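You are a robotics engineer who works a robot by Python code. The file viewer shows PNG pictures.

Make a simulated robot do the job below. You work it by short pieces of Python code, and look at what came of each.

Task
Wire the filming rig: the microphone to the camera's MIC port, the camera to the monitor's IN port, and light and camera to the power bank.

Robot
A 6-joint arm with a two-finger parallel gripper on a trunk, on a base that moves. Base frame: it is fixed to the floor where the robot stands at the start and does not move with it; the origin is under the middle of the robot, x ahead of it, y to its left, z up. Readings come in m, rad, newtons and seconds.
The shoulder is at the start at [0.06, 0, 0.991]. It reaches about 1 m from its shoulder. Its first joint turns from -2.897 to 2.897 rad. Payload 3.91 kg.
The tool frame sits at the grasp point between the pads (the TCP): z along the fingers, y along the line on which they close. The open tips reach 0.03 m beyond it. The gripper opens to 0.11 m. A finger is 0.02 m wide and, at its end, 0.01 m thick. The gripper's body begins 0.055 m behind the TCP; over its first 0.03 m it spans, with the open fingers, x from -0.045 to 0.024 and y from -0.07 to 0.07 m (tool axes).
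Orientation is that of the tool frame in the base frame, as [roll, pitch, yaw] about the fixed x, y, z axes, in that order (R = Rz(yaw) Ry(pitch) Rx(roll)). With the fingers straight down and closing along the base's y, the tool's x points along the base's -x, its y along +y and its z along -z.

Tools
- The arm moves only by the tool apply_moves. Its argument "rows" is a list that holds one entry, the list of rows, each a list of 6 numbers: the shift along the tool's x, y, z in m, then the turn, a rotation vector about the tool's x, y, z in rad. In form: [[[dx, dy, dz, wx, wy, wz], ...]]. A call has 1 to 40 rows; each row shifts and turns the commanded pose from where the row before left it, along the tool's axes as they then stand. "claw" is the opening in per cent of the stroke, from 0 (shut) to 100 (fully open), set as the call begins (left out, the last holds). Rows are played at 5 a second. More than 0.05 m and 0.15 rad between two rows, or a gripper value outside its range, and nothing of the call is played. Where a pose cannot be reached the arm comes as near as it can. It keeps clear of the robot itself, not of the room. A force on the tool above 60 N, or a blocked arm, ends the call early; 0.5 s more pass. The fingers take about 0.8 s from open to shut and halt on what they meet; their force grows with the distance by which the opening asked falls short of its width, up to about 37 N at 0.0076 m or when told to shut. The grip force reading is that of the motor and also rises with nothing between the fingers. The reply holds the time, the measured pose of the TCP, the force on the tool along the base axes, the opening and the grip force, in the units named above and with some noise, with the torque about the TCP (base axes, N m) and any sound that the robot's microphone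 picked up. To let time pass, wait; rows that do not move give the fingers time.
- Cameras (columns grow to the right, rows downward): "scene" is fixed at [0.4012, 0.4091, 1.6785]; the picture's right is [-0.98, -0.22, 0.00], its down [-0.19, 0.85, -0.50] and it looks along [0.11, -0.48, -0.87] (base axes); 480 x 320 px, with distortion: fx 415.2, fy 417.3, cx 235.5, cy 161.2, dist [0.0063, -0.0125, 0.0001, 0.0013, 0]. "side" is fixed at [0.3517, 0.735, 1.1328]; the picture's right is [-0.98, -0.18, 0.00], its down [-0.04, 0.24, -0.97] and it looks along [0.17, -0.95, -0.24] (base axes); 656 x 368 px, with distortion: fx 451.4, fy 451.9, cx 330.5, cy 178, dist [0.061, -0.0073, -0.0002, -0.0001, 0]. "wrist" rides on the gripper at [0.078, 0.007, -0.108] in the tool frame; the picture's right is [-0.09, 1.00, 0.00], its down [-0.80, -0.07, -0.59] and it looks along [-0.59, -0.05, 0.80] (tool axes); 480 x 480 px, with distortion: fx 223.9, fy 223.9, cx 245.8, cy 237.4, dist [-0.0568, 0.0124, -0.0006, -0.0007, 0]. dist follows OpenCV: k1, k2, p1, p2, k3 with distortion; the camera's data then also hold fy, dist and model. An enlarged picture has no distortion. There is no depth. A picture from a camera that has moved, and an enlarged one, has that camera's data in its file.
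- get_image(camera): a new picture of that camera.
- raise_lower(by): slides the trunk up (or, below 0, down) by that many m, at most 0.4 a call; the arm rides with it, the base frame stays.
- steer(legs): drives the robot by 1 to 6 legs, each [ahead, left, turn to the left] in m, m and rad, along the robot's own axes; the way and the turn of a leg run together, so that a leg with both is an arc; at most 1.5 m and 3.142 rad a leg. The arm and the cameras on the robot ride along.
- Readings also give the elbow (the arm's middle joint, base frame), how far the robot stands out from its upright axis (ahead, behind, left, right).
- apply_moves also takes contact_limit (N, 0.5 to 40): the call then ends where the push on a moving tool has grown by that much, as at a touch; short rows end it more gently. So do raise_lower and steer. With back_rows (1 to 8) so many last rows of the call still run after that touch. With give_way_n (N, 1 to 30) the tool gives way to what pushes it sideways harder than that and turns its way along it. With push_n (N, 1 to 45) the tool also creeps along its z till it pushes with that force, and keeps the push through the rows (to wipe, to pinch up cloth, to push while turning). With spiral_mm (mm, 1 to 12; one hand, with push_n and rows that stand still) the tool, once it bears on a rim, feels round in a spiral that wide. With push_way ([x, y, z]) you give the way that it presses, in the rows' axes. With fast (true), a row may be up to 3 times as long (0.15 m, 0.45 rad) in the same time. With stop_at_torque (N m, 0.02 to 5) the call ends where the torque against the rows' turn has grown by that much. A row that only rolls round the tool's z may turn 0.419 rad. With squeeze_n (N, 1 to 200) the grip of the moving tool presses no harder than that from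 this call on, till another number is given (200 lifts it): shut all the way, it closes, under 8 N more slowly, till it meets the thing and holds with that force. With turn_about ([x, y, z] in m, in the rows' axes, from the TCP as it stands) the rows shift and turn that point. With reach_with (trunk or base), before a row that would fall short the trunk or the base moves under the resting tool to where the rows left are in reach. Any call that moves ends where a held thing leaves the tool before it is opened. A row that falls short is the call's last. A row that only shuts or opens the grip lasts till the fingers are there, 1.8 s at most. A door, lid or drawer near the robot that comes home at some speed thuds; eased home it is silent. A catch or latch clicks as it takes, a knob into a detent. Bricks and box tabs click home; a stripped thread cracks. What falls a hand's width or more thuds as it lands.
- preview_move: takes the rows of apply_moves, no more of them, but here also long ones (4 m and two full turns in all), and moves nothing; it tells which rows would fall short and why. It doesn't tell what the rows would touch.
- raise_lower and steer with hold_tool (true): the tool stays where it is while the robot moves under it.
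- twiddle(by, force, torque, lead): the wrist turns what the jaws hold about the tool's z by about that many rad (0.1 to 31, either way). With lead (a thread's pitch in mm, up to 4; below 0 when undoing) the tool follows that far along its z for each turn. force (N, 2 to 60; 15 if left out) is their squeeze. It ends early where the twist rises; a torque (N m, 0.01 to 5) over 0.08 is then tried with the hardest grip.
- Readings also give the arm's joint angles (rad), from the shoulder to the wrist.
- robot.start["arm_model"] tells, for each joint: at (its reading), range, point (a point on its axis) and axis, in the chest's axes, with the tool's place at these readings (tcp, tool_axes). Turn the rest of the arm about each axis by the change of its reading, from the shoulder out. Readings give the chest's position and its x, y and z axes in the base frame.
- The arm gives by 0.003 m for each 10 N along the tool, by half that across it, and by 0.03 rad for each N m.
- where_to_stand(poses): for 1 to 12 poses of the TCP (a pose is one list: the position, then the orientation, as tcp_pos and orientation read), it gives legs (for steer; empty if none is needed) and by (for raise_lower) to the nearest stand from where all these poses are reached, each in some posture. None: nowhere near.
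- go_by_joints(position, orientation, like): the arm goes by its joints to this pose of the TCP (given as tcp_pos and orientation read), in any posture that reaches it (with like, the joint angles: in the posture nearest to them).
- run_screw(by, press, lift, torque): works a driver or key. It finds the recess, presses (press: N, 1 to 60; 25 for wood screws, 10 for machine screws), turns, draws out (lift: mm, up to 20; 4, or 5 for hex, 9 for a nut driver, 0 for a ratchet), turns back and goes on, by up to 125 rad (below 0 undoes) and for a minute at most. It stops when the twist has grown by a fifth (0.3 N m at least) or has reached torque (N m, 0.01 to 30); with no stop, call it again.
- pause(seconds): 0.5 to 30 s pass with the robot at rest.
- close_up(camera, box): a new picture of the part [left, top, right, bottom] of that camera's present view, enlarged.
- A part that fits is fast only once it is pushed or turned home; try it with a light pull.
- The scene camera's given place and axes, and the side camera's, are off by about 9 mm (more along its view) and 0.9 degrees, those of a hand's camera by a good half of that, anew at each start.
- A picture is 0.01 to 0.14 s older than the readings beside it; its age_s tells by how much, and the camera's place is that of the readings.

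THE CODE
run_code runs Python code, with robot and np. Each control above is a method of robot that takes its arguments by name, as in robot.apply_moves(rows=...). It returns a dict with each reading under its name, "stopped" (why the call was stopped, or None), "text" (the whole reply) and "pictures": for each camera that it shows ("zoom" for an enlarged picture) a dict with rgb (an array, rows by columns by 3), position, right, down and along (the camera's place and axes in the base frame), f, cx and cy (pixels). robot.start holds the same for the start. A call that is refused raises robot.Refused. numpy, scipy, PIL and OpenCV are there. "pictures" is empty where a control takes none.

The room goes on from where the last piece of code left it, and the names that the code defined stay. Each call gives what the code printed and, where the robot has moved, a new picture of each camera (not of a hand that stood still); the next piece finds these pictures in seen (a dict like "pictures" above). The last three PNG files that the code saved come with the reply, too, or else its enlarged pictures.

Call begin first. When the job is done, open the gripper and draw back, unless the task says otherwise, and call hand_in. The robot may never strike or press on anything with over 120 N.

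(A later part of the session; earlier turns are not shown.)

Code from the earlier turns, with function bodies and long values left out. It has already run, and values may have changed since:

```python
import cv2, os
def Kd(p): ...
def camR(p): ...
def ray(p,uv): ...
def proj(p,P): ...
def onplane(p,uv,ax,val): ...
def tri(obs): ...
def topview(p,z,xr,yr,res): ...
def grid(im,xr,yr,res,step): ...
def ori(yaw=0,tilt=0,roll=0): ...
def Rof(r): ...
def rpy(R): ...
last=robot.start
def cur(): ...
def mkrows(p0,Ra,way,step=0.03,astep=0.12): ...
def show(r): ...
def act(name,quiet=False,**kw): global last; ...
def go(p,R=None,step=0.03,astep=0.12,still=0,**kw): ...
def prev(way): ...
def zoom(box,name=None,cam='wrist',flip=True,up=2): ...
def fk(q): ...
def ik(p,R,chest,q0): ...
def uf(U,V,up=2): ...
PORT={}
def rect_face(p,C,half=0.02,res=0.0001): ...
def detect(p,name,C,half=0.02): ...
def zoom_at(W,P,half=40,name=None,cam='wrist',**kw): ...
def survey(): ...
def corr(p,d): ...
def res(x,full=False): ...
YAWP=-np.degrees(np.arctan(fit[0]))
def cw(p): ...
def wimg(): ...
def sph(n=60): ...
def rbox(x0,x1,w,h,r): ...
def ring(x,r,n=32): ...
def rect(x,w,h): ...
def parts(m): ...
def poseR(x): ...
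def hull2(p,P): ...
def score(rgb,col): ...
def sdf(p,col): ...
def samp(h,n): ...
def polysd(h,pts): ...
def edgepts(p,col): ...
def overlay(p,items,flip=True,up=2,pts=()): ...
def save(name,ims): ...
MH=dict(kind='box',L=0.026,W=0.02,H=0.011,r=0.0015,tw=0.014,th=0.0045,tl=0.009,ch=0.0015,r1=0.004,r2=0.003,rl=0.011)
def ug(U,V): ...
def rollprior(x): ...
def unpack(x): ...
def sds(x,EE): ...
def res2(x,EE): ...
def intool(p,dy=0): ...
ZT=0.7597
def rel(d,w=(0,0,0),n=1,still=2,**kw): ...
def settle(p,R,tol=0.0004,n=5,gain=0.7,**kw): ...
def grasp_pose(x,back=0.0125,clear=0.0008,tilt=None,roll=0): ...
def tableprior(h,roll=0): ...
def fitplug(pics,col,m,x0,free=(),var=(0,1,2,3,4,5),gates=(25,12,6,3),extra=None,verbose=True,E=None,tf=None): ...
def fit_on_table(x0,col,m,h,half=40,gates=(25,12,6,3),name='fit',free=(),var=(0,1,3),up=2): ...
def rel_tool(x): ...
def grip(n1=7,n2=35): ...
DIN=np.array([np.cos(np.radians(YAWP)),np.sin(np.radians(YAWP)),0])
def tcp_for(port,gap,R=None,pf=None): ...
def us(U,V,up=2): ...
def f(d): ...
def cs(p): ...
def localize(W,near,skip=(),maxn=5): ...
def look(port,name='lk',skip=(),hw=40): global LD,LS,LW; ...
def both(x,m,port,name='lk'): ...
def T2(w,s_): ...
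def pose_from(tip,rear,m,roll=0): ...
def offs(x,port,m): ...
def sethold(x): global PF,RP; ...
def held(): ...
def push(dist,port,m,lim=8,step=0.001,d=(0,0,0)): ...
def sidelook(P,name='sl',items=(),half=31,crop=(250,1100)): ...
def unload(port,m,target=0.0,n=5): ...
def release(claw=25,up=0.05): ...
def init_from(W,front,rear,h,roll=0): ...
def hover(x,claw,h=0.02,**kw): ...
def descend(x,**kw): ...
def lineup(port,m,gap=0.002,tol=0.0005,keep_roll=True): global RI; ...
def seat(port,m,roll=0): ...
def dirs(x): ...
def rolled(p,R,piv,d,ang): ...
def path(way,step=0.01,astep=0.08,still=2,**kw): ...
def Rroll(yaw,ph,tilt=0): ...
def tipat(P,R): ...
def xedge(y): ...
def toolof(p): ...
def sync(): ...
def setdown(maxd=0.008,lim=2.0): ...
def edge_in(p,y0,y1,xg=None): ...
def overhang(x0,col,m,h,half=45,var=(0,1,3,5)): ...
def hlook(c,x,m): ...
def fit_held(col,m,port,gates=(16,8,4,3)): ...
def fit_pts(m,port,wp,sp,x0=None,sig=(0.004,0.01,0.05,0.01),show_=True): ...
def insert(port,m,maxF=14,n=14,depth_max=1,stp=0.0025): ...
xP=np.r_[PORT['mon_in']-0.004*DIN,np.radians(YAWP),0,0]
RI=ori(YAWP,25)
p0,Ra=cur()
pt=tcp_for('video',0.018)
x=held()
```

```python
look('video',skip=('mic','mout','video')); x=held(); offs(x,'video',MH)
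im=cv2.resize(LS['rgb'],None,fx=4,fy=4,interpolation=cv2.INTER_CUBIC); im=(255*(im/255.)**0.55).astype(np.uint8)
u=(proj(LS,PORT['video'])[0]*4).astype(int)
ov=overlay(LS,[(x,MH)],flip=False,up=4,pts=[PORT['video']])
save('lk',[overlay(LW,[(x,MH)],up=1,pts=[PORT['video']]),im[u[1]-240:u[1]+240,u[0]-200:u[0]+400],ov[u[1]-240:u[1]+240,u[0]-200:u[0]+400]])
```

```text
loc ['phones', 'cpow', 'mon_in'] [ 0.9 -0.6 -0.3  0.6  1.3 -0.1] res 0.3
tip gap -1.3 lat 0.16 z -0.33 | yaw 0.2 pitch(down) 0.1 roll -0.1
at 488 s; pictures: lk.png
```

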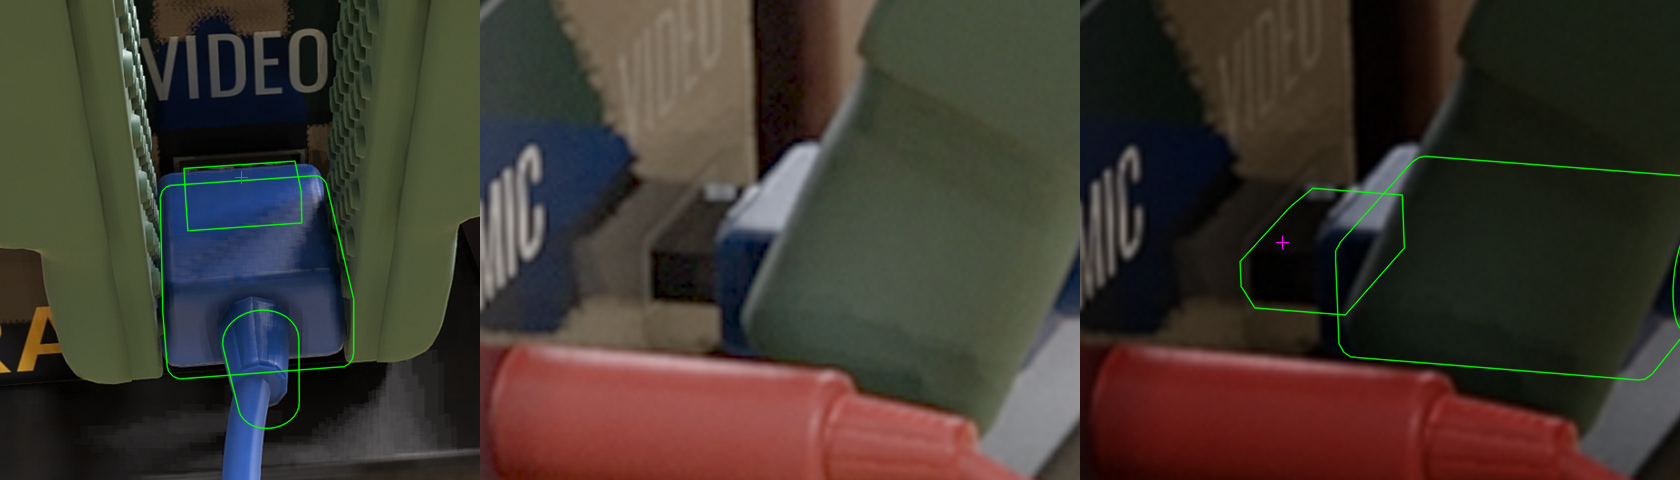

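```python
x[:3]+=0.0015*DIN+[0,0,0.0004]; sethold(x)
insert('video',MH,maxF=16,stp=0.002)
sidelook(PORT['video']-0.015*DIN);
```

```text
PF [-15.2956  -0.1527  33.0119] axis [-0.9064 -0.0014  0.4223]
stop:  F [-7.8, -1.6, -1.2] mean [-8.07, -1.8, -0.38] T [-0.06, 0.2, -0.07] [] tip gap -5.6 lat 0.99 z 0.01 | yaw -0.0 pitch(down) 0.5 roll -0.1
stop:  F [-10.5, -0.2, -0.4] mean [-9.56, -0.63, -1.01] T [0.02, 0.24, -0.01] [] tip gap -6.3 lat -0.02 z -0.26 | yaw 0.1 pitch(down) 0.6 roll -0.1
stop:  F [-7.4, 0.3, -0.7] mean [-8.39, -0.2, -1.06] T [-0.01, 0.19, -0.01] ['heard: snap'] tip gap -9.3 lat 0.36 z 0.01 | yaw 0.1 pitch(down) 0.5 roll -0.1
stop:  F [-13.2, 0.7, 2.2] mean [-12.15, -0.11, 1.46] T [0.0, 0.2, 0.0] [] tip gap -9.6 lat 0.27 z -0.06 | yaw 0.1 pitch(down) 0.6 roll -0.1
stop:  F [-18.0, -0.5, 1.6] mean [-17.62, -0.1, 1.45] T [-0.02, 0.31, 0.02] [] tip gap -10.5 lat 0.06 z 0.13 | yaw 0.2 pitch(down) 0.7 roll -0.0
snap True
at 494 s; pictures: scene, wrist, side, sl.png
```

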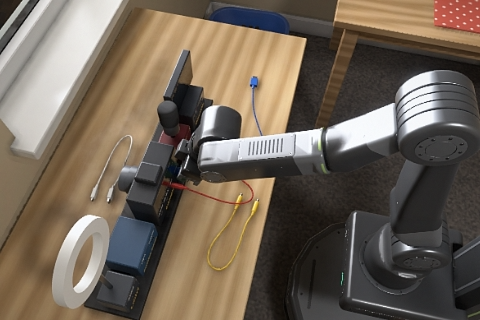

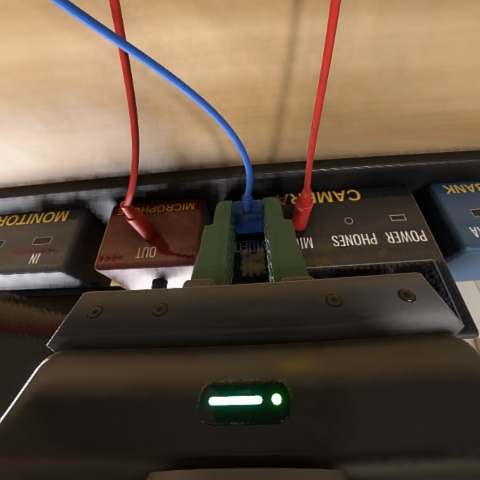

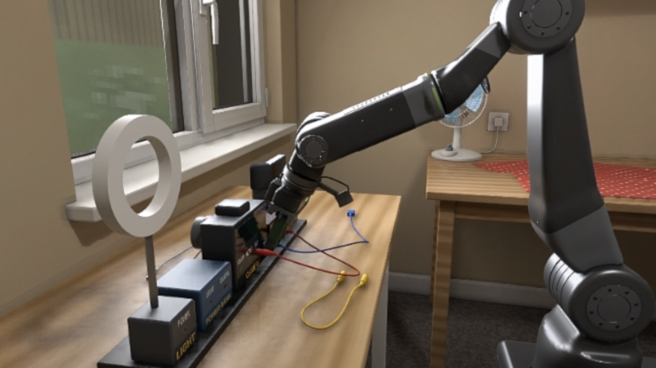

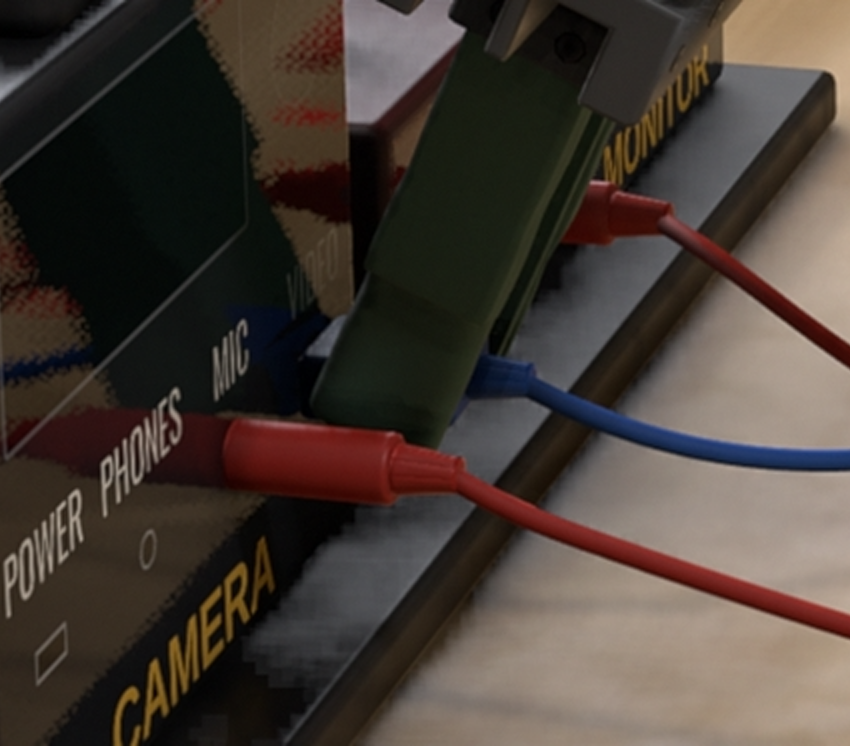

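```python
unload('video',MH,-1.0)
release(claw=23)
b=sidelook(PORT['video']-0.015*DIN,'sl',[seat('video',MH)])
go([0.53,-0.2,0.90],ori(-10,10))
go([0.485,-0.39,0.85],ori(-50,0),still=3,claw=40); sync()
W=wimg()
```

```text
stop:  F [-8.8, -2.1, -1.5] mean [-9.23, -1.12, -0.47] T [-0.02, 0.21, -0.04] [] tip gap -10.5 lat 0.03 z 0.18 | yaw 0.1 pitch(down) 0.5 roll -0.1
stop:  F [-3.2, -1.4, -0.2] mean [-3.99, -0.77, -0.65] T [-0.02, 0.08, -0.01] [] tip gap -10.5 lat -0.01 z 0.12 | yaw 0.1 pitch(down) 0.3 roll -0.1
stop:  F [-3.6, -0.4, -1.2] mean [-4.05, -0.69, -1.13] T [-0.04, 0.08, 0.0] [] tip gap -10.5 lat -0.01 z 0.12 | yaw 0.1 pitch(down) 0.3 roll -0.1
stop:  F [-0.9, -0.2, -1.1] mean [-2.5, -0.43, -1.24] T [-0.01, 0.1, 0.03] [] tip gap -10.5 lat -0.08 z 0.16 | yaw 0.1 pitch(down) 0.2 roll 0.1
stop:  F [0.4, 1.6, -0.7] mean [0.11, 0.41, -1.54] T [0.03, 0.0, 0.0] [] tip gap -10.5 lat -0.08 z 0.17 | yaw 0.1 pitch(down) 0.1 roll -0.0
t 500.7 p [0.5953, -0.0353, 0.8281] o [-3.135, 0.435, 3.122] F [0.8, -0.4, 0.0] T [0.02, 0.01, 0.0] w 0.0248 ff 0.0 stop None
t 502.6 p [0.5735, -0.0333, 0.8733] o [-3.135, 0.435, 3.122] F [-0.2, 0.6, 0.4] T [-0.02, 0.02, 0.0] w 0.0248 ff 0.0 stop None
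t 504.4 p [0.528, -0.1991, 0.9005] o [3.141, 0.172, 2.966] F [0.2, -1.1, 0.3] T [0.01, -0.02, -0.01] w 0.0248 ff 0.0 stop None
t 507.1 p [0.487, -0.3886, 0.85] o [3.138, 0.004, 2.273] F [0.1, -0.6, 0.1] T [-0.03, 0.0, 0.01] w 0.0438 ff 0.0 stop None
at 508 s; pictures: scene, wrist, side, sl.png
```

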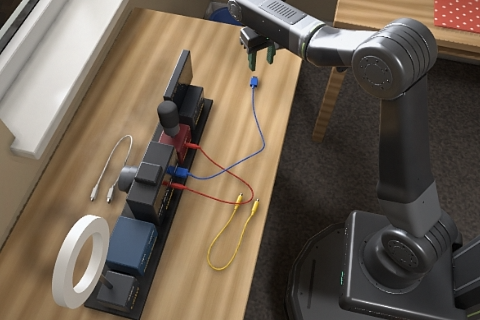

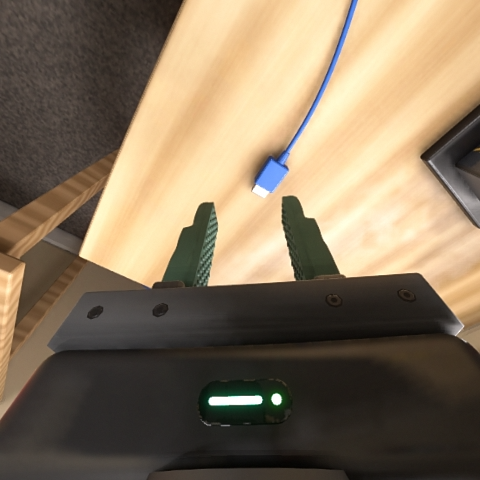

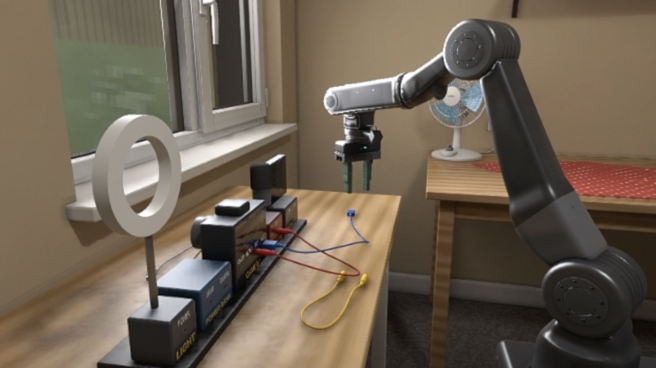

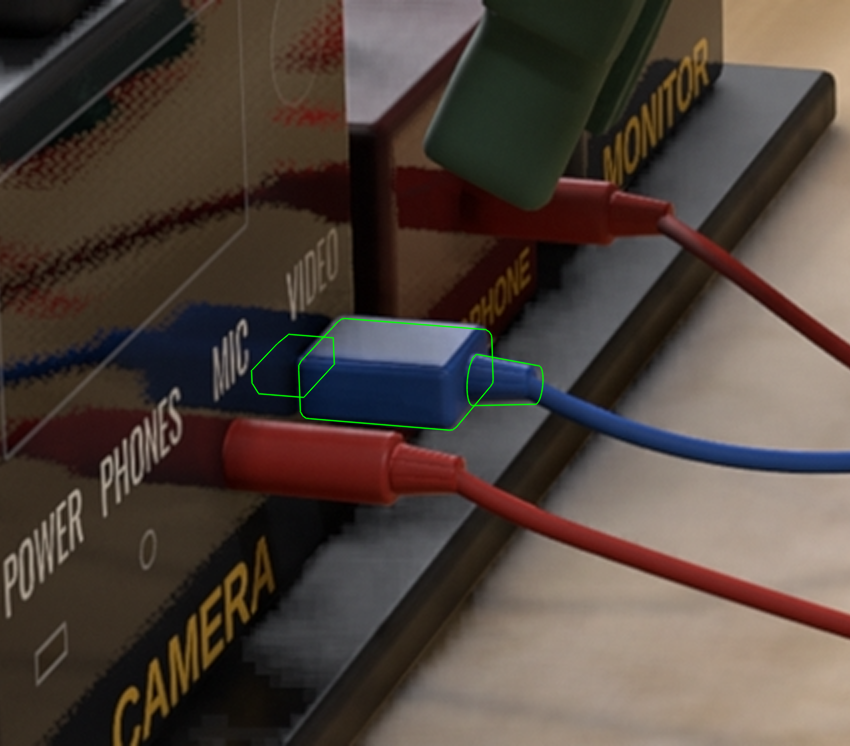

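```python
x=init_from(W,(264,186),(280,163),0.005,0)
xA,mm,p=fit_on_table(x,'blue',MH,0.005,up=1,gates=(40,25,12,6,3),name='f1')
hover(xA,33,back=0.0135); sync()
xA2,mm,p=fit_on_table(xA,'blue',MH,0.005,up=1,name='f2')
xg=(xA+xA2)/2
if descend(xg,back=0.0135):
    sync(); xA3,mm,p=fit_on_table(xg,'blue',MH,0.005,up=1,name='f3'); rel_tool(xA3); print(last['mean force'])
```

```text
pos [ 0.4999 -0.385   0.7647] ypr [-86.1   0.    0. ] n [293] med 0.17 {}
t 509.5 p [0.4987, -0.3599, 0.8517] o [-3.136, 0.438, 1.634] F [1.0, -0.2, 0.2] T [0.06, 0.03, -0.02] w 0.0359 ff 0.0 stop None
t 511.8 p [0.497, -0.3596, 0.8115] o [3.14, 0.434, 1.642] F [0.1, -0.5, -0.3] T [0.01, -0.01, 0.01] w 0.0359 ff 0.0 stop None
pos [ 0.5006 -0.3878  0.7647] ypr [-85.2   0.    0. ] n [321] med 0.65 {}
t 514.1 p [0.4983, -0.3609, 0.7947] o [3.14, 0.434, 1.642] F [-0.3, 0.6, -0.3] T [0.0, -0.01, -0.01] w 0.0359 ff 0.0 stop None
settled 3 err mm [ 0.4 -0.6  1.2] deg [ 0.07  0.09 -0.14]
t 517.7 p [0.4987, -0.3609, 0.7931] o [-3.14, 0.435, 1.645] F [0.4, -0.1, -0.1] T [-0.01, 0.03, -0.01] w 0.0359 ff 0.0 stop None
pos [ 0.5004 -0.3878  0.7647] ypr [-85.5   0.    0. ] n [309] med 0.55 {}
plug in tool [-12.4  -0.3  37.1] axis [-0.907  0.004  0.421] tilt 24.9
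[-0.07, 0.27, 0.28]
at 518 s; pictures: scene, wrist, side, f1.png, f2.png, f3.png
```

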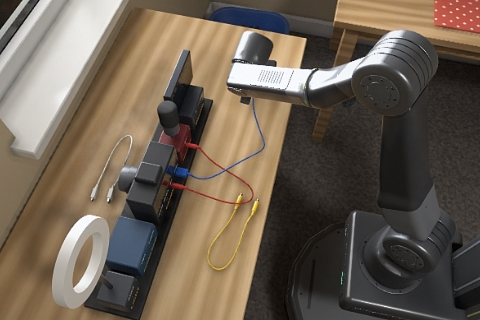

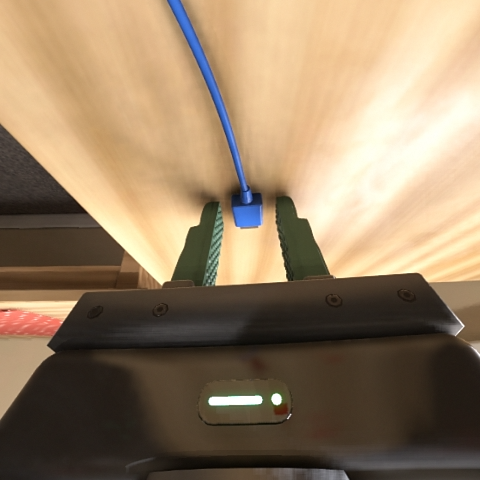

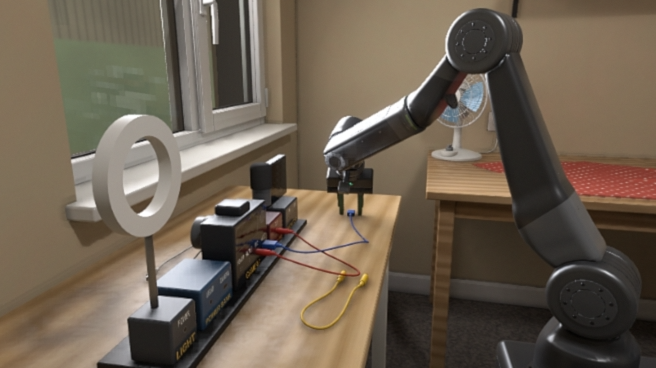

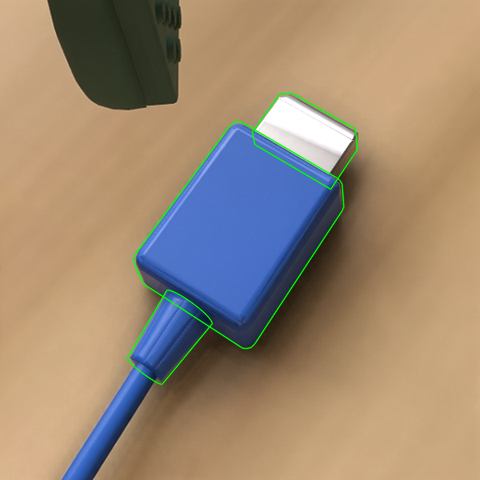

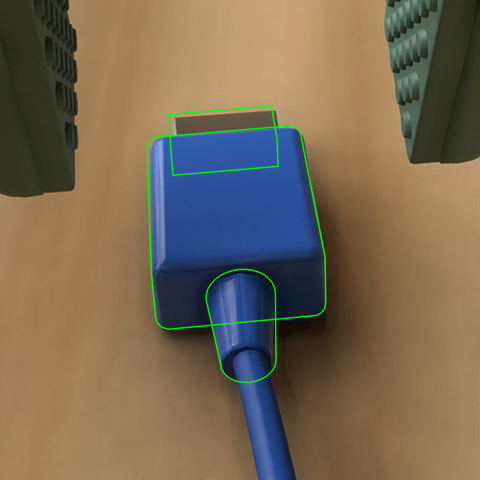

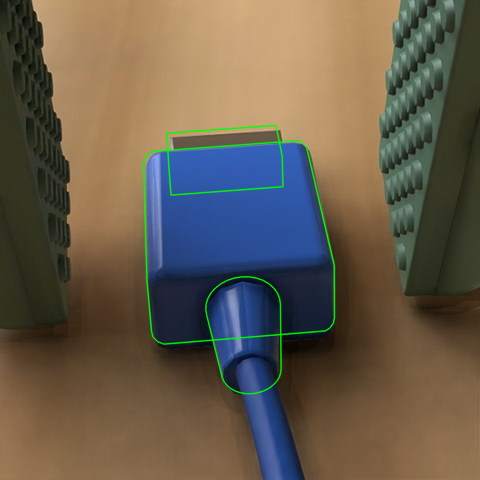

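```python
rel([0,0,-0.001],still=2)
grip(6,35); sync()
xg[2]=ZT+0.005; p0,Ra=cur(); PF=Ra.T@(xg[:3]-p0); PF[1]=0; RP=ori(0,25).T; print(PF)
rel([0,0.005,0.045],n=6,still=1)
RI=ori(YAWP,25)
path([([0.53,-0.28,0.845],ori(-40,25)),(tcp_for('mon_in',0.05)+[0,0,0.004],RI)],step=0.01,astep=0.08)
pt=tcp_for('mon_in',0.018)
go(pt,RI,step=0.006,still=2); settle(pt,RI,tol=0.0008,n=3); sync()
look('mon_in',skip=('mic','mout','video')); x=held(); offs(x,'mon_in',MH); both(x,MH,'mon_in')
```

```text
t 518.9 p [0.4982, -0.3608, 0.7911] o [-3.14, 0.435, 1.645] F [0.1, 0.2, 0.2] T [-0.02, -0.02, 0.02] w 0.0359 ff 0.1 stop None
t 521.1 p [0.4989, -0.3597, 0.7918] o [-3.136, 0.439, 1.647] F [0.0, 0.4, -0.2] T [-0.01, -0.02, 0.02] w 0.0196 ff 6.2 stop None
t 522.0 p [0.499, -0.3602, 0.7918] o [-3.134, 0.438, 1.65] F [-0.1, 0.5, 0.5] T [-0.03, 0.0, 0.01] w 0.0186 ff 35.4 stop None
[-0.0122  0.      0.0357]
t 524.3 p [0.4999, -0.3539, 0.838] o [-3.136, 0.436, 1.65] F [0.0, -0.6, -0.1] T [-0.01, -0.02, 0.0] w 0.0186 ff 36.1 stop None
t 528.9 p [0.5409, -0.2, 0.8349] o [-3.141, 0.437, 3.116] F [-0.1, 0.3, -0.2] T [0.01, 0.0, 0.0] w 0.0186 ff 35.3 stop None
t 530.6 p [0.5711, -0.2004, 0.83] o [-3.141, 0.437, 3.116] F [-0.9, -0.3, -0.4] T [-0.03, 0.0, 0.01] w 0.0186 ff 35.4 stop None
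settled 2 err mm [ 0.6 -0.6  0.5] deg [-0.03 -0.04 -0.01]
loc ['mon_in'] [-0.6  0.4  0.  -0.4 -0.6  0. ] res 0.1
tip gap 8.4 lat -0.61 z 0.54 | yaw -0.0 pitch(down) -0.0 roll -0.0
at 534 s; pictures: scene, wrist, side, lk.png
```

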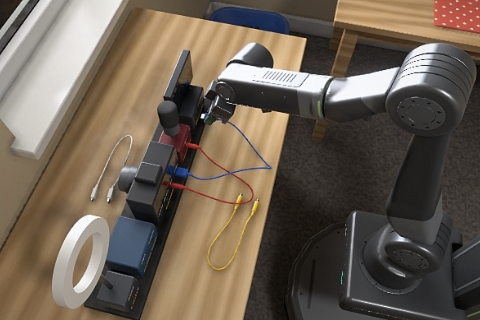

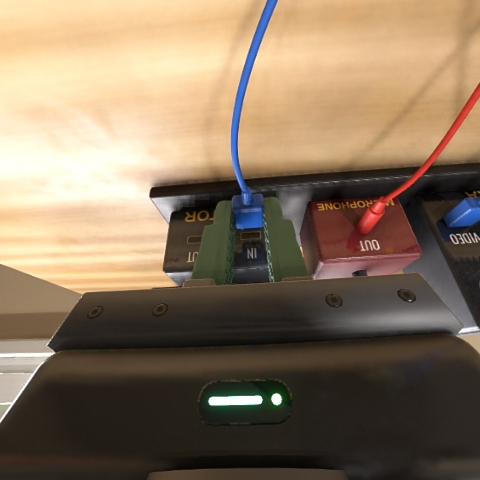

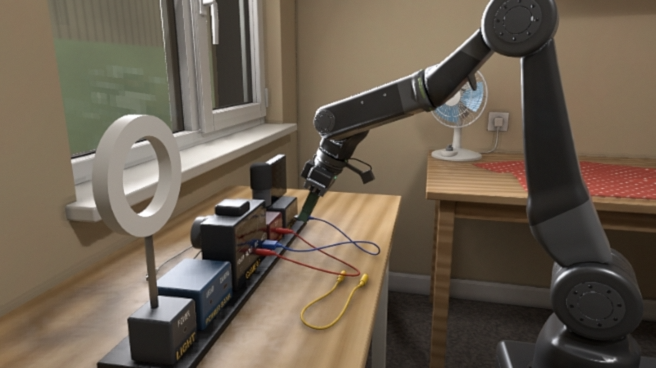

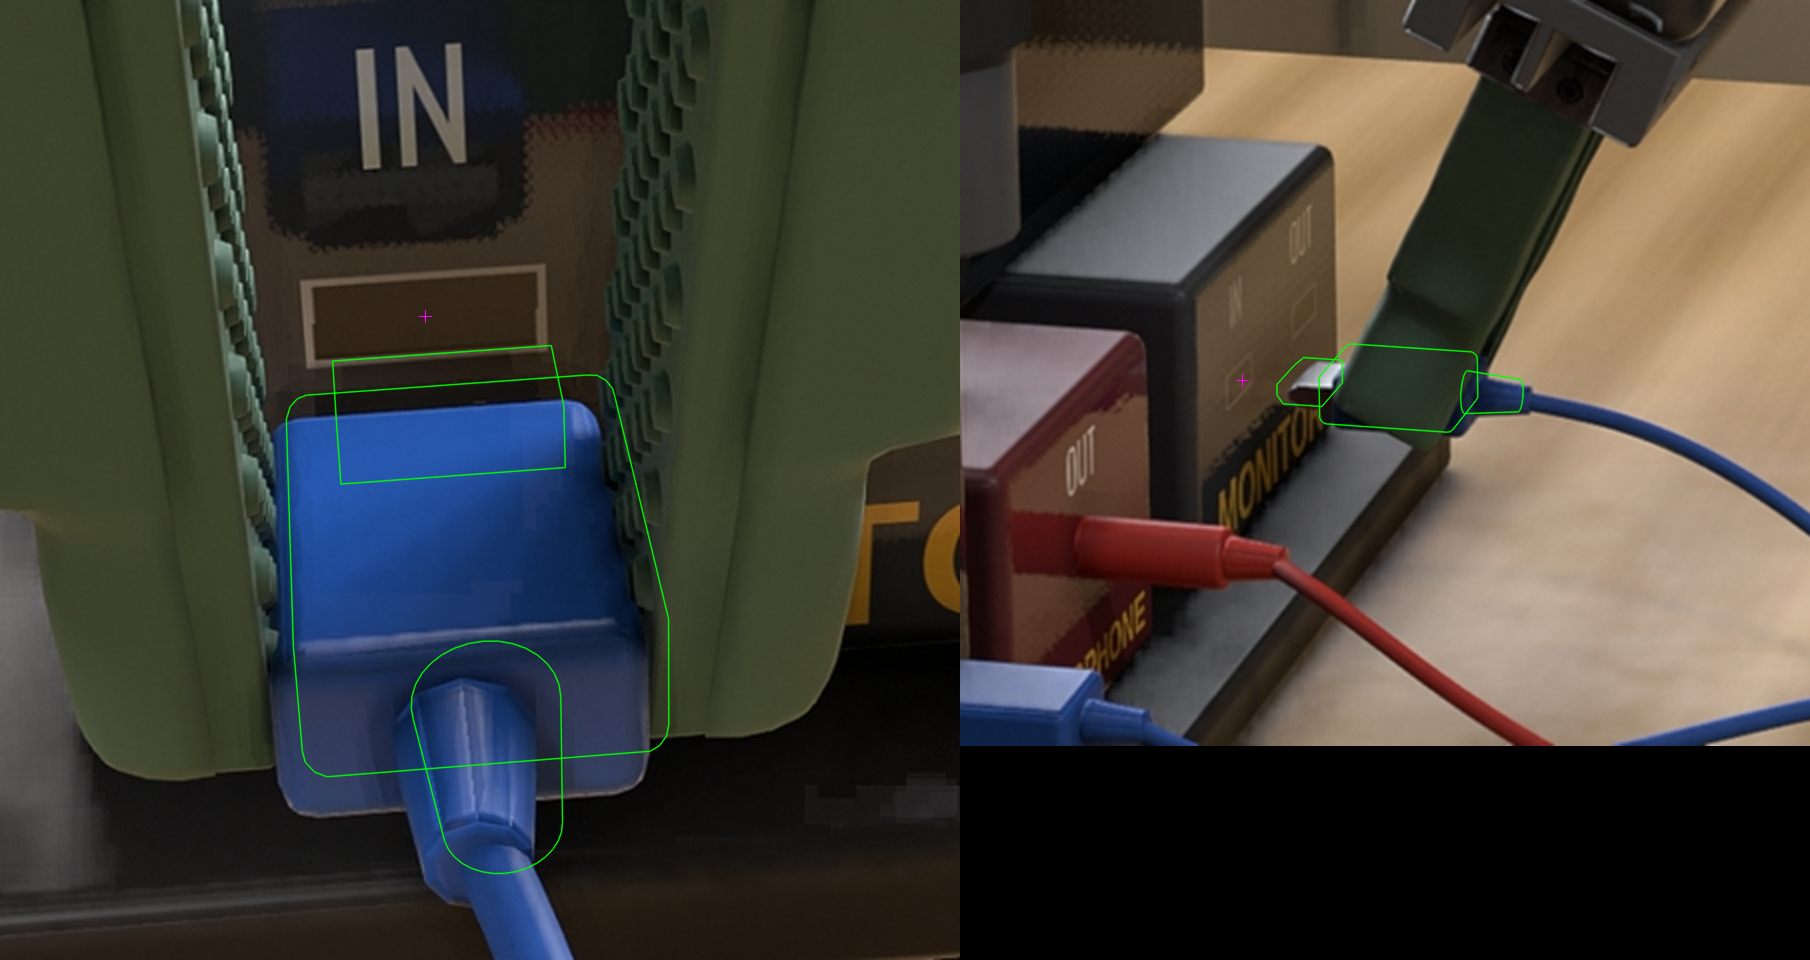

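```python
x=fit_pts(MH,'mon_in',[((-0.5,9.2,4.6),(283,423)),((-0.5,-9.2,4.6),(590,404)),((-25.5,9.2,4.6),(290,652)),((-25.5,-9.2,4.6),(632,628)),((-25.5,9.5,-4.6),(285,808)),((-25.5,-9.5,-4.6),(640,785))],[((9,5.8,0),(1287,394)),((-36,0,0),(1531,399))],sig=(0.004,0.01,0.02,0.01),show_=False)
sethold(x)
lineup('mon_in',MH,keep_roll=False)
def insert(port,m,maxF=14,n=14,depth_max=1,stp=0.002):
    snap=False
    for i in range(n):
        F=np.array(last.get('mean force',[0,0,0])); lat=F-(F@DIN)*DIN
        lat=np.where(np.abs(lat)>1.0,lat,0)
        r=push(stp,port,m,lim=7,d=np.clip(lat*0.00015,-0.0005,0.0005))
        snap|=('snap' in r['text'] or 'snap' in last['text'])
        if -np.array(last['mean force'])@DIN>maxF: break
        x=held(); depth=(x[:3]+poseR(x)[:,0]*m['tl']-PORT[port])@DIN
        if depth>depth_max: break
        if depth<0.002 and -np.array(last['mean force'])@DIN>8.5: print('blocked at rim'); break
    print('snap',snap); return snap
insert('mon_in',MH,maxF=15)
sidelook(PORT['mon_in']-0.015*DIN);
```

```text
res [ 0.3  0.7  0.7  0.6  1.9 -2.2 -1.2 -2.5 -0.8  1.  -0.8  1.2  0.2  0.5 -1.6 -2.1]
tip gap 10.8 lat 0.34 z -0.10 | yaw -0.6 pitch(down) 1.5 roll 0.4
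PF [-9.8738  1.047  34.9941] axis [-0.8947 -0.011   0.4465]
settled 4 err mm [ 0.6 -0.6 -0.3] deg [ 0.35  0.33 -0.09]
tip gap 1.6 lat -0.45 z -0.54 | yaw -0.1 pitch(down) 0.3 roll 0.3
stop:  F [0.4, -0.3, 0.4] mean [0.58, -0.01, 0.07] T [0.04, 0.0, -0.01] [] tip gap 0.5 lat -1.42 z -0.94 | yaw -0.1 pitch(down) 0.3 roll 0.3
stop:  F [-2.0, 1.5, -3.4] mean [-2.4, 1.01, -3.0] T [0.04, 0.14, 0.06] [] tip gap 0.3 lat -0.94 z -1.20 | yaw -0.1 pitch(down) 0.8 roll 0.3
stop:  F [-6.5, 0.8, -3.7] mean [-5.22, 0.94, -3.74] T [0.03, 0.25, 0.0] [] tip gap -2.2 lat -0.79 z -1.27 | yaw -0.1 pitch(down) 0.7 roll 0.3
stop:  F [-9.0, 2.5, -1.6] mean [-7.69, 2.2, -1.59] T [0.05, 0.26, 0.09] [] tip gap -4.4 lat -0.12 z -1.07 | yaw -0.0 pitch(down) 0.7 roll 0.4
stop:  F [-9.9, 2.5, -2.0] mean [-9.9, 2.39, -1.52] T [0.05, 0.27, 0.08] [] tip gap -4.5 lat -1.21 z -0.33 | yaw -0.0 pitch(down) 0.9 roll 0.4
stop:  F [-9.1, 2.9, 0.6] mean [-7.54, 1.43, -0.97] T [0.06, 0.26, 0.01] [] tip gap -6.8 lat -0.06 z -0.07 | yaw -0.0 pitch(down) 0.9 roll 0.4
stop:  F [-7.4, 0.3, -1.1] mean [-8.31, 0.22, -1.25] T [0.04, 0.25, 0.01] ['heard: snap'] tip gap -8.4 lat -0.99 z -2.67 | yaw -0.1 pitch(down) 0.9 roll 0.3
stop:  F [-11.5, 1.1, -1.2] mean [-11.7, 0.54, -0.42] T [0.04, 0.29, -0.05] [] tip gap -8.6 lat -1.06 z -2.64 | yaw -0.1 pitch(down) 1.0 roll 0.2
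stop: stopped in row 2: the force on F [-5.4, 0.8, 1.3] mean [-5.3, 1.41, 0.51] T [0.07, 0.08, 0.01] [] tip gap -8.7 lat -1.06 z -2.60 | yaw -0.3 pitch(down) 0.6 roll 0.2
stop:  F [-9.6, -1.0, -0.8] mean [-9.38, -1.27, -1.06] T [-0.04, 0.25, -0.09] [] tip gap -8.7 lat -0.97 z -2.64 | yaw -0.4 pitch(down) 1.0 roll 0.1
stop:  F [-15.4, -0.2, -1.1] mean [-14.6, -0.5, -0.81] T [-0.02, 0.35, -0.08] [] tip gap -8.0 lat -0.35 z -1.47 | yaw -0.4 pitch(down) 1.4 roll 0.1
stop:  F [-20.6, 0.6, -1.3] mean [-19.9, 0.93, -0.85] T [-0.01, 0.44, -0.03] [] tip gap -8.2 lat -0.26 z -1.33 | yaw -0.3 pitch(down) 1.5 roll 0.2
snap True
at 554 s; pictures: scene, wrist, side, sl.png
```

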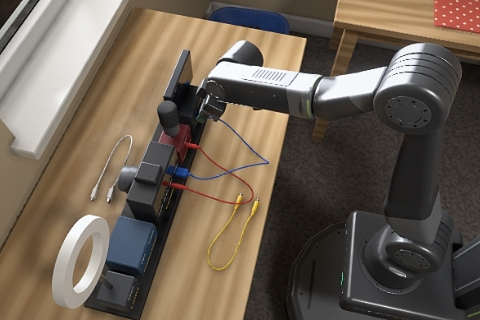

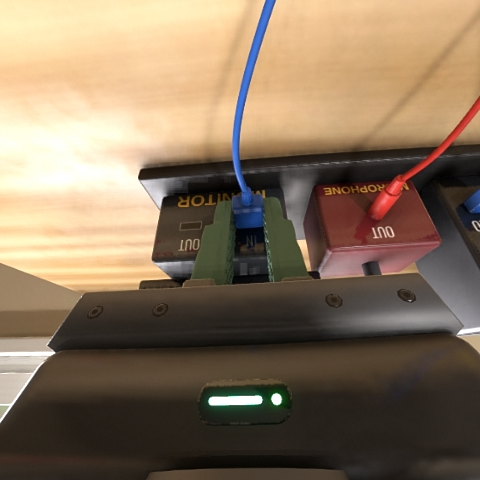

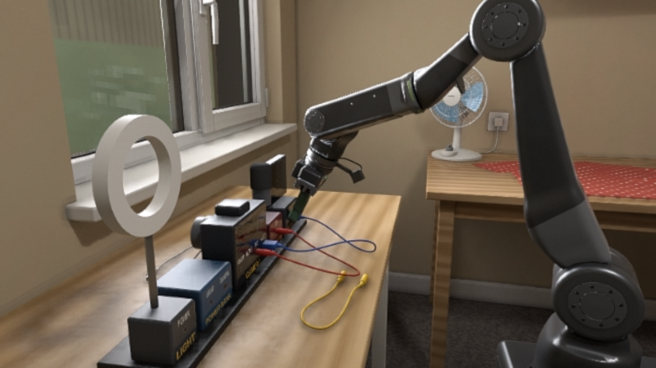

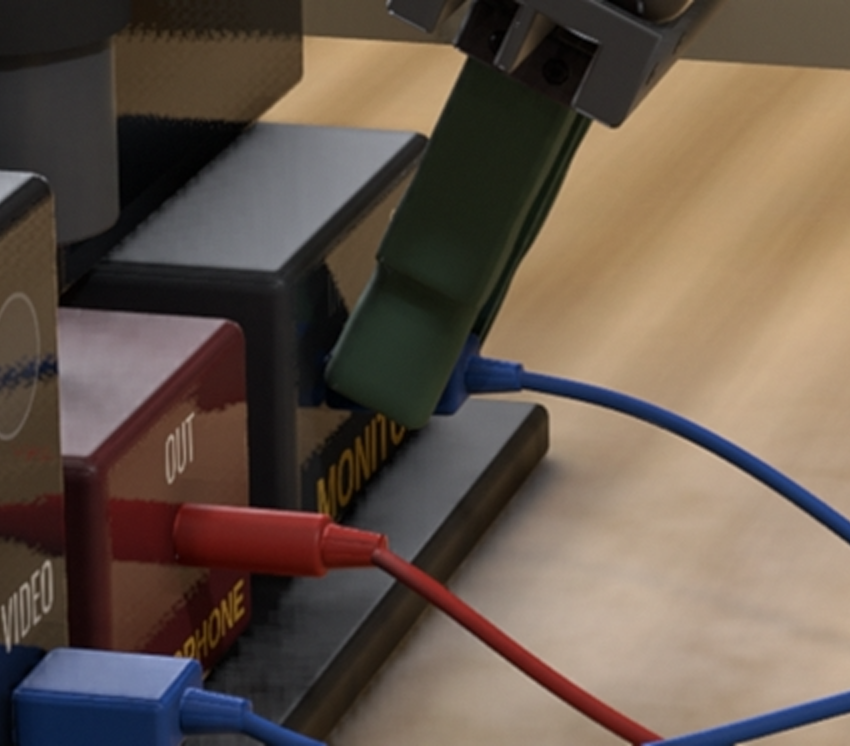

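```python
unload('mon_in',MH,-1.0,n=6)
release(claw=25)
b=sidelook(PORT['mon_in']-0.015*DIN,'sl',[seat('mon_in',MH)])
go([0.52,-0.12,0.91],ori(0,10))
go([0.46,0.02,0.88],ori(-45,0),still=3,claw=45); sync()
W=wimg(); py=cw(zoom_at(cw(W),[0.44,0.0,0.766],65,'y1'))
```

```text
stop:  F [-13.0, 0.0, -1.0] mean [-12.95, 0.24, -1.17] T [0.03, 0.32, -0.06] [] tip gap -8.1 lat -0.27 z -1.40 | yaw -0.3 pitch(down) 1.3 roll 0.2
stop:  F [-6.7, -1.2, 1.1] mean [-6.72, -1.31, 0.66] T [-0.01, 0.15, -0.15] [] tip gap -8.1 lat -0.38 z -1.40 | yaw -0.2 pitch(down) 0.8 roll 0.1
stop:  F [-4.5, -0.7, -1.5] mean [-4.85, -1.0, -0.83] T [-0.05, 0.12, -0.13] [] tip gap -8.1 lat -0.34 z -1.37 | yaw -0.2 pitch(down) 0.7 roll 0.2
stop:  F [-2.5, -0.2, -1.6] mean [-2.75, -0.74, -1.05] T [-0.03, 0.14, -0.11] [] tip gap -8.1 lat -0.28 z -1.24 | yaw -0.1 pitch(down) 0.5 roll 0.1
stop:  F [-2.5, -1.1, -1.8] mean [-2.47, -1.01, -1.2] T [-0.03, 0.12, -0.13] [] tip gap -8.1 lat -0.32 z -1.24 | yaw -0.1 pitch(down) 0.5 roll 0.1
stop:  F [0.9, -1.1, -1.0] mean [0.81, -1.26, -0.23] T [-0.04, -0.01, -0.1] [] tip gap -8.2 lat -0.29 z -1.21 | yaw -0.1 pitch(down) 0.3 roll 0.1
t 562.7 p [0.5915, -0.2012, 0.831] o [-3.138, 0.456, 3.128] F [-0.2, -0.4, 0.4] T [0.01, -0.03, 0.02] w 0.0281 ff 0.1 stop None
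t 564.6 p [0.5683, -0.201, 0.8751] o [-3.138, 0.456, 3.128] F [0.2, 0.2, 0.2] T [0.01, -0.01, 0.02] w 0.0281 ff 0.0 stop None
t 566.7 p [0.5211, -0.1207, 0.9103] o [-3.141, 0.176, 3.135] F [-0.3, -0.9, 0.0] T [0.04, 0.0, 0.02] w 0.0281 ff 0.0 stop None
t 569.5 p [0.46, 0.019, 0.8779] o [-3.139, 0.002, 2.364] F [-0.7, 0.6, -0.3] T [0.0, 0.02, 0.0] w 0.0498 ff 0.0 stop None
at 570 s; pictures: scene, wrist, side, sl.png, y1.png
```

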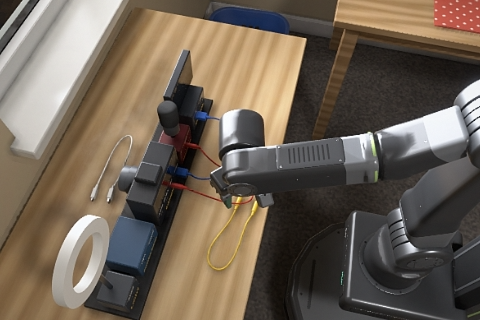

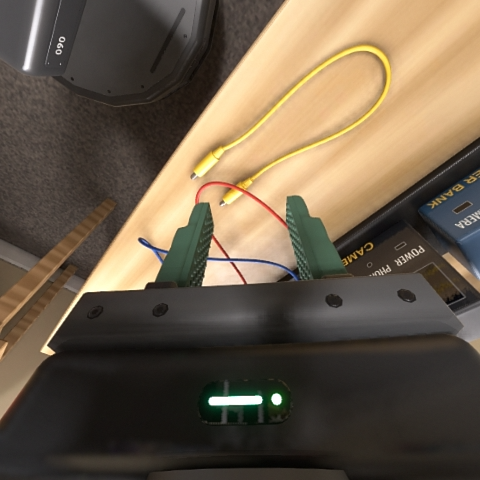

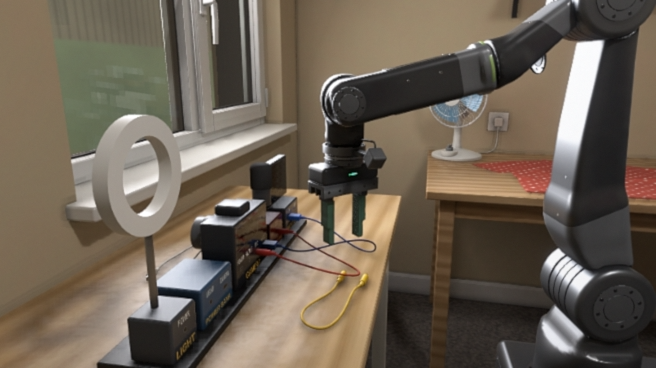

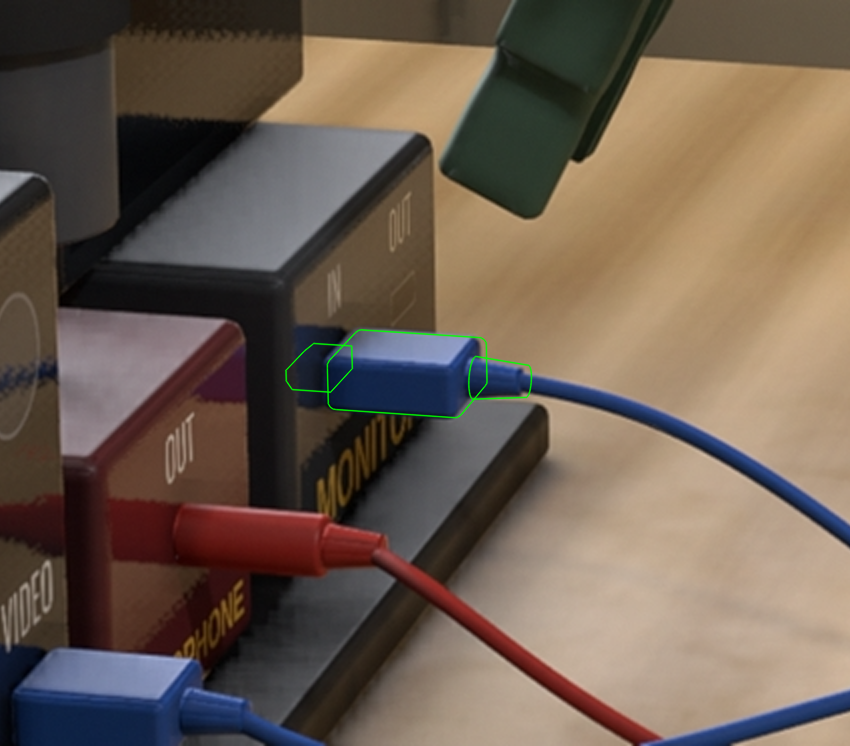

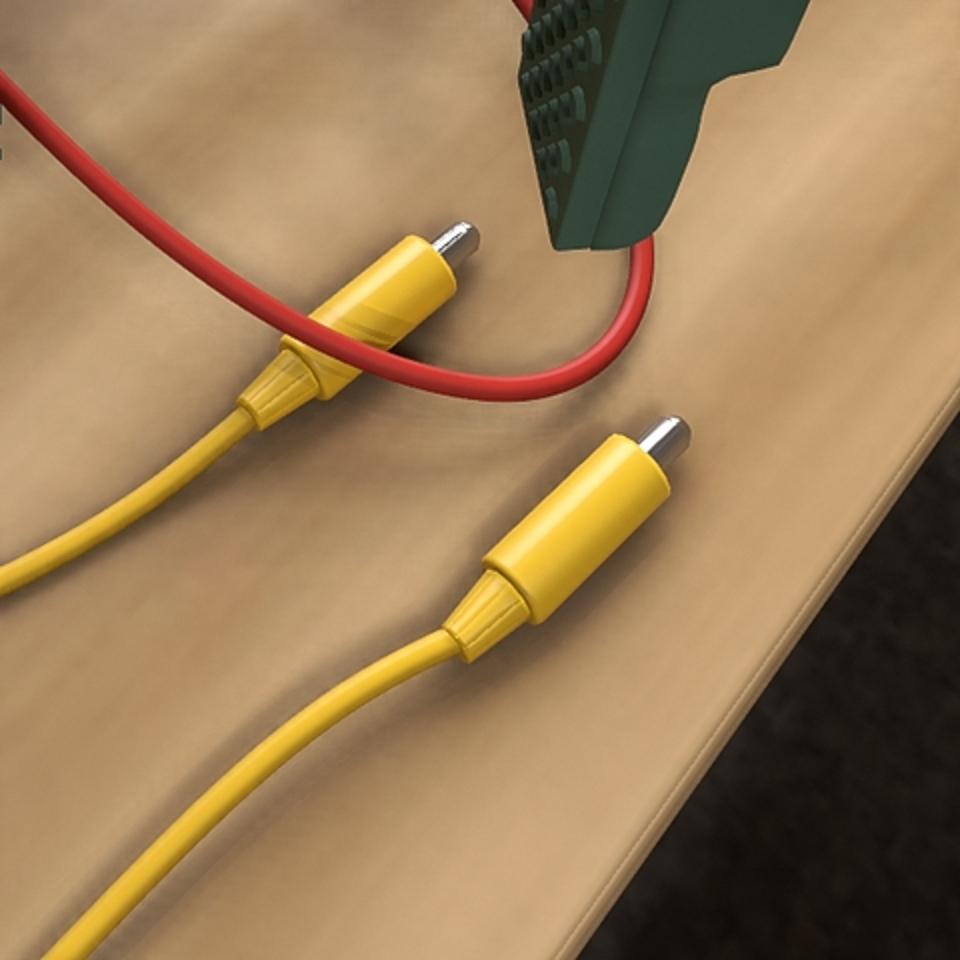

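```python
MY=dict(kind='cyl',L=0.026,W=0.012,H=0.012,r=0.0008,tw=0.0055,tl=0.009,ch=0.0015,r1=0.0042,r2=0.003,rl=0.0105)
def init_z(p,front,rear,h,roll=0):
    a=onplane(p,uf(*front),2,ZT+h); b=onplane(p,uf(*rear),2,ZT+h); d=a-b
    return np.r_[a,np.arctan2(d[1],d[0]),0,roll]
yB,mB=fitplug([py],'yellow',MY,init_z(py,(645,460),(455,643),0.006),var=(0,1,3),free=('L','W','r1','r2'),gates=(10,5,3))
yA,mA=fitplug([py],'yellow',MY,init_z(py,(438,258),(250,415),0.006),var=(0,1,3),gates=(10,5,3))
save('fit',[overlay(py,[(yB,mB),(yA,mA)],up=2)])
for u in [(245,415),(150,495),(80,545),(5,582)]: print('cord',onplane(py,uf(*u),2,ZT+0.003))
for u in [(330,345),(500,390),(600,355),(643,260)]: print('red',onplane(py,uf(*u),2,ZT+0.015))
```

```text
pos [ 0.4221 -0.0158  0.7657] ypr [-97.9   0.    0. ] n [158] med 0.36 {'L': 26.02, 'W': 9.58, 'r1': 3.1, 'r2': 2.16}
pos [ 0.4641 -0.0223  0.7657] ypr [-95.5   0.    0. ] n [69] med 0.79 {}
cord [0.4693 0.0133 0.7627]
cord [0.4716 0.0304 0.7627]
cord [0.4741 0.0415 0.7627]
cord [0.4782 0.0515 0.7627]
red [0.4637 0.0016 0.7747]
red [ 0.4421 -0.0083  0.7747]
red [ 0.4346 -0.0214  0.7747]
red [ 0.4381 -0.0375  0.7747]
at 570 s; pictures: fit.png
```

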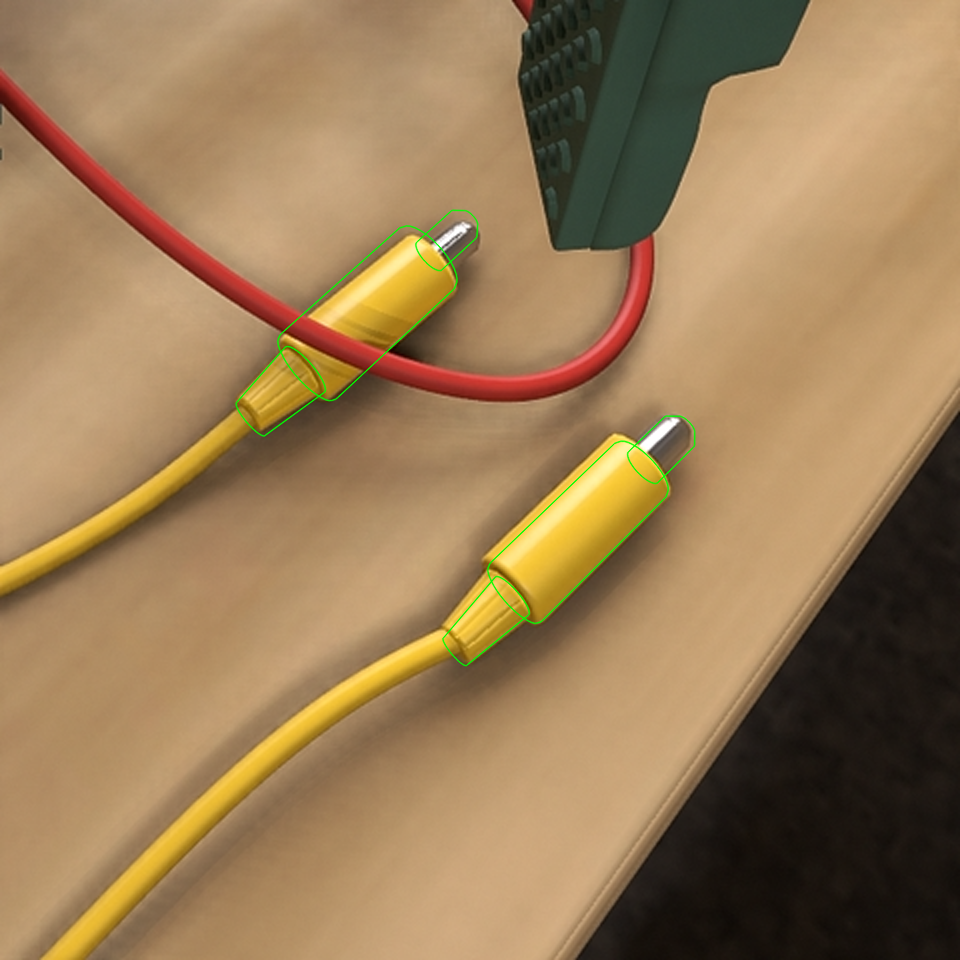

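```python
_score=score
def score(rgb,col):
    if col=='yellow':
        f=cv2.GaussianBlur(rgb.astype(np.float32),(0,0),0.7)+4; return (f[...,1]-f[...,2])/f.sum(2)-0.165
    return _score(rgb,col)
MY.update(W=0.011,H=0.011,r1=0.0039,r2=0.0027,rl=0.010,tl=0.009)
Rc=ori(-102,0); pc=np.array([0.4725,0.035,ZT+0.0308])
go(pc+[0,0,0.05],Rc,claw=18)
go(pc+[0,0,0.003],Rc,step=0.006,still=2,contact_limit=3); settle(pc,Rc,tol=0.0006,n=3); show(last)
act('apply_moves',rows=[[[0.]*6]*3],claw=0,squeeze_n=7)
W=wimg(); pz=cw(zoom_at(cw(W),pc-[0,0.01,0.03],50)); save('f1',[pz['rgb'][::-1,::-1]])
if last['width']>0.001:
    path([(pc+[0,0,0.002],Rc),(pc+[0.012,0.09,0.002],Rc)],step=0.006,contact_limit=3)
```

```text
t 572.3 p [0.4707, 0.0365, 0.8413] o [3.138, -0.006, 1.357] F [0.1, 0.1, 0.2] T [0.03, 0.02, -0.01] w 0.0197 ff 0.1 stop None
t 574.7 p [0.4731, 0.0346, 0.794] o [-3.141, -0.001, 1.359] F [-0.1, 0.6, 0.7] T [-0.02, -0.02, 0.0] w 0.0197 ff 0.1 stop None
settled 2 err mm [ 0.4  0.1 -0. ] deg [0.19 0.05 0.21]
t 576.5 p [0.4729, 0.0351, 0.7905] o [-3.14, -0.003, 1.365] F [0.5, 0.1, 0.0] T [-0.03, -0.01, 0.0] w 0.0197 ff 0.1 stop None
t 578.7 p [0.4726, 0.0351, 0.7906] o [3.14, -0.003, 1.359] F [-0.7, -0.4, 1.2] T [0.0, 0.0, -0.03] w 0.0031 ff 9.4 stop None
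t 583.3 p [0.4846, 0.126, 0.7913] o [3.135, 0.007, 1.368] F [-0.1, -0.2, -0.3] T [0.02, -0.02, 0.01] w 0.0031 ff 8.2 stop None
at 583 s; pictures: scene, wrist, side, f1.png
```

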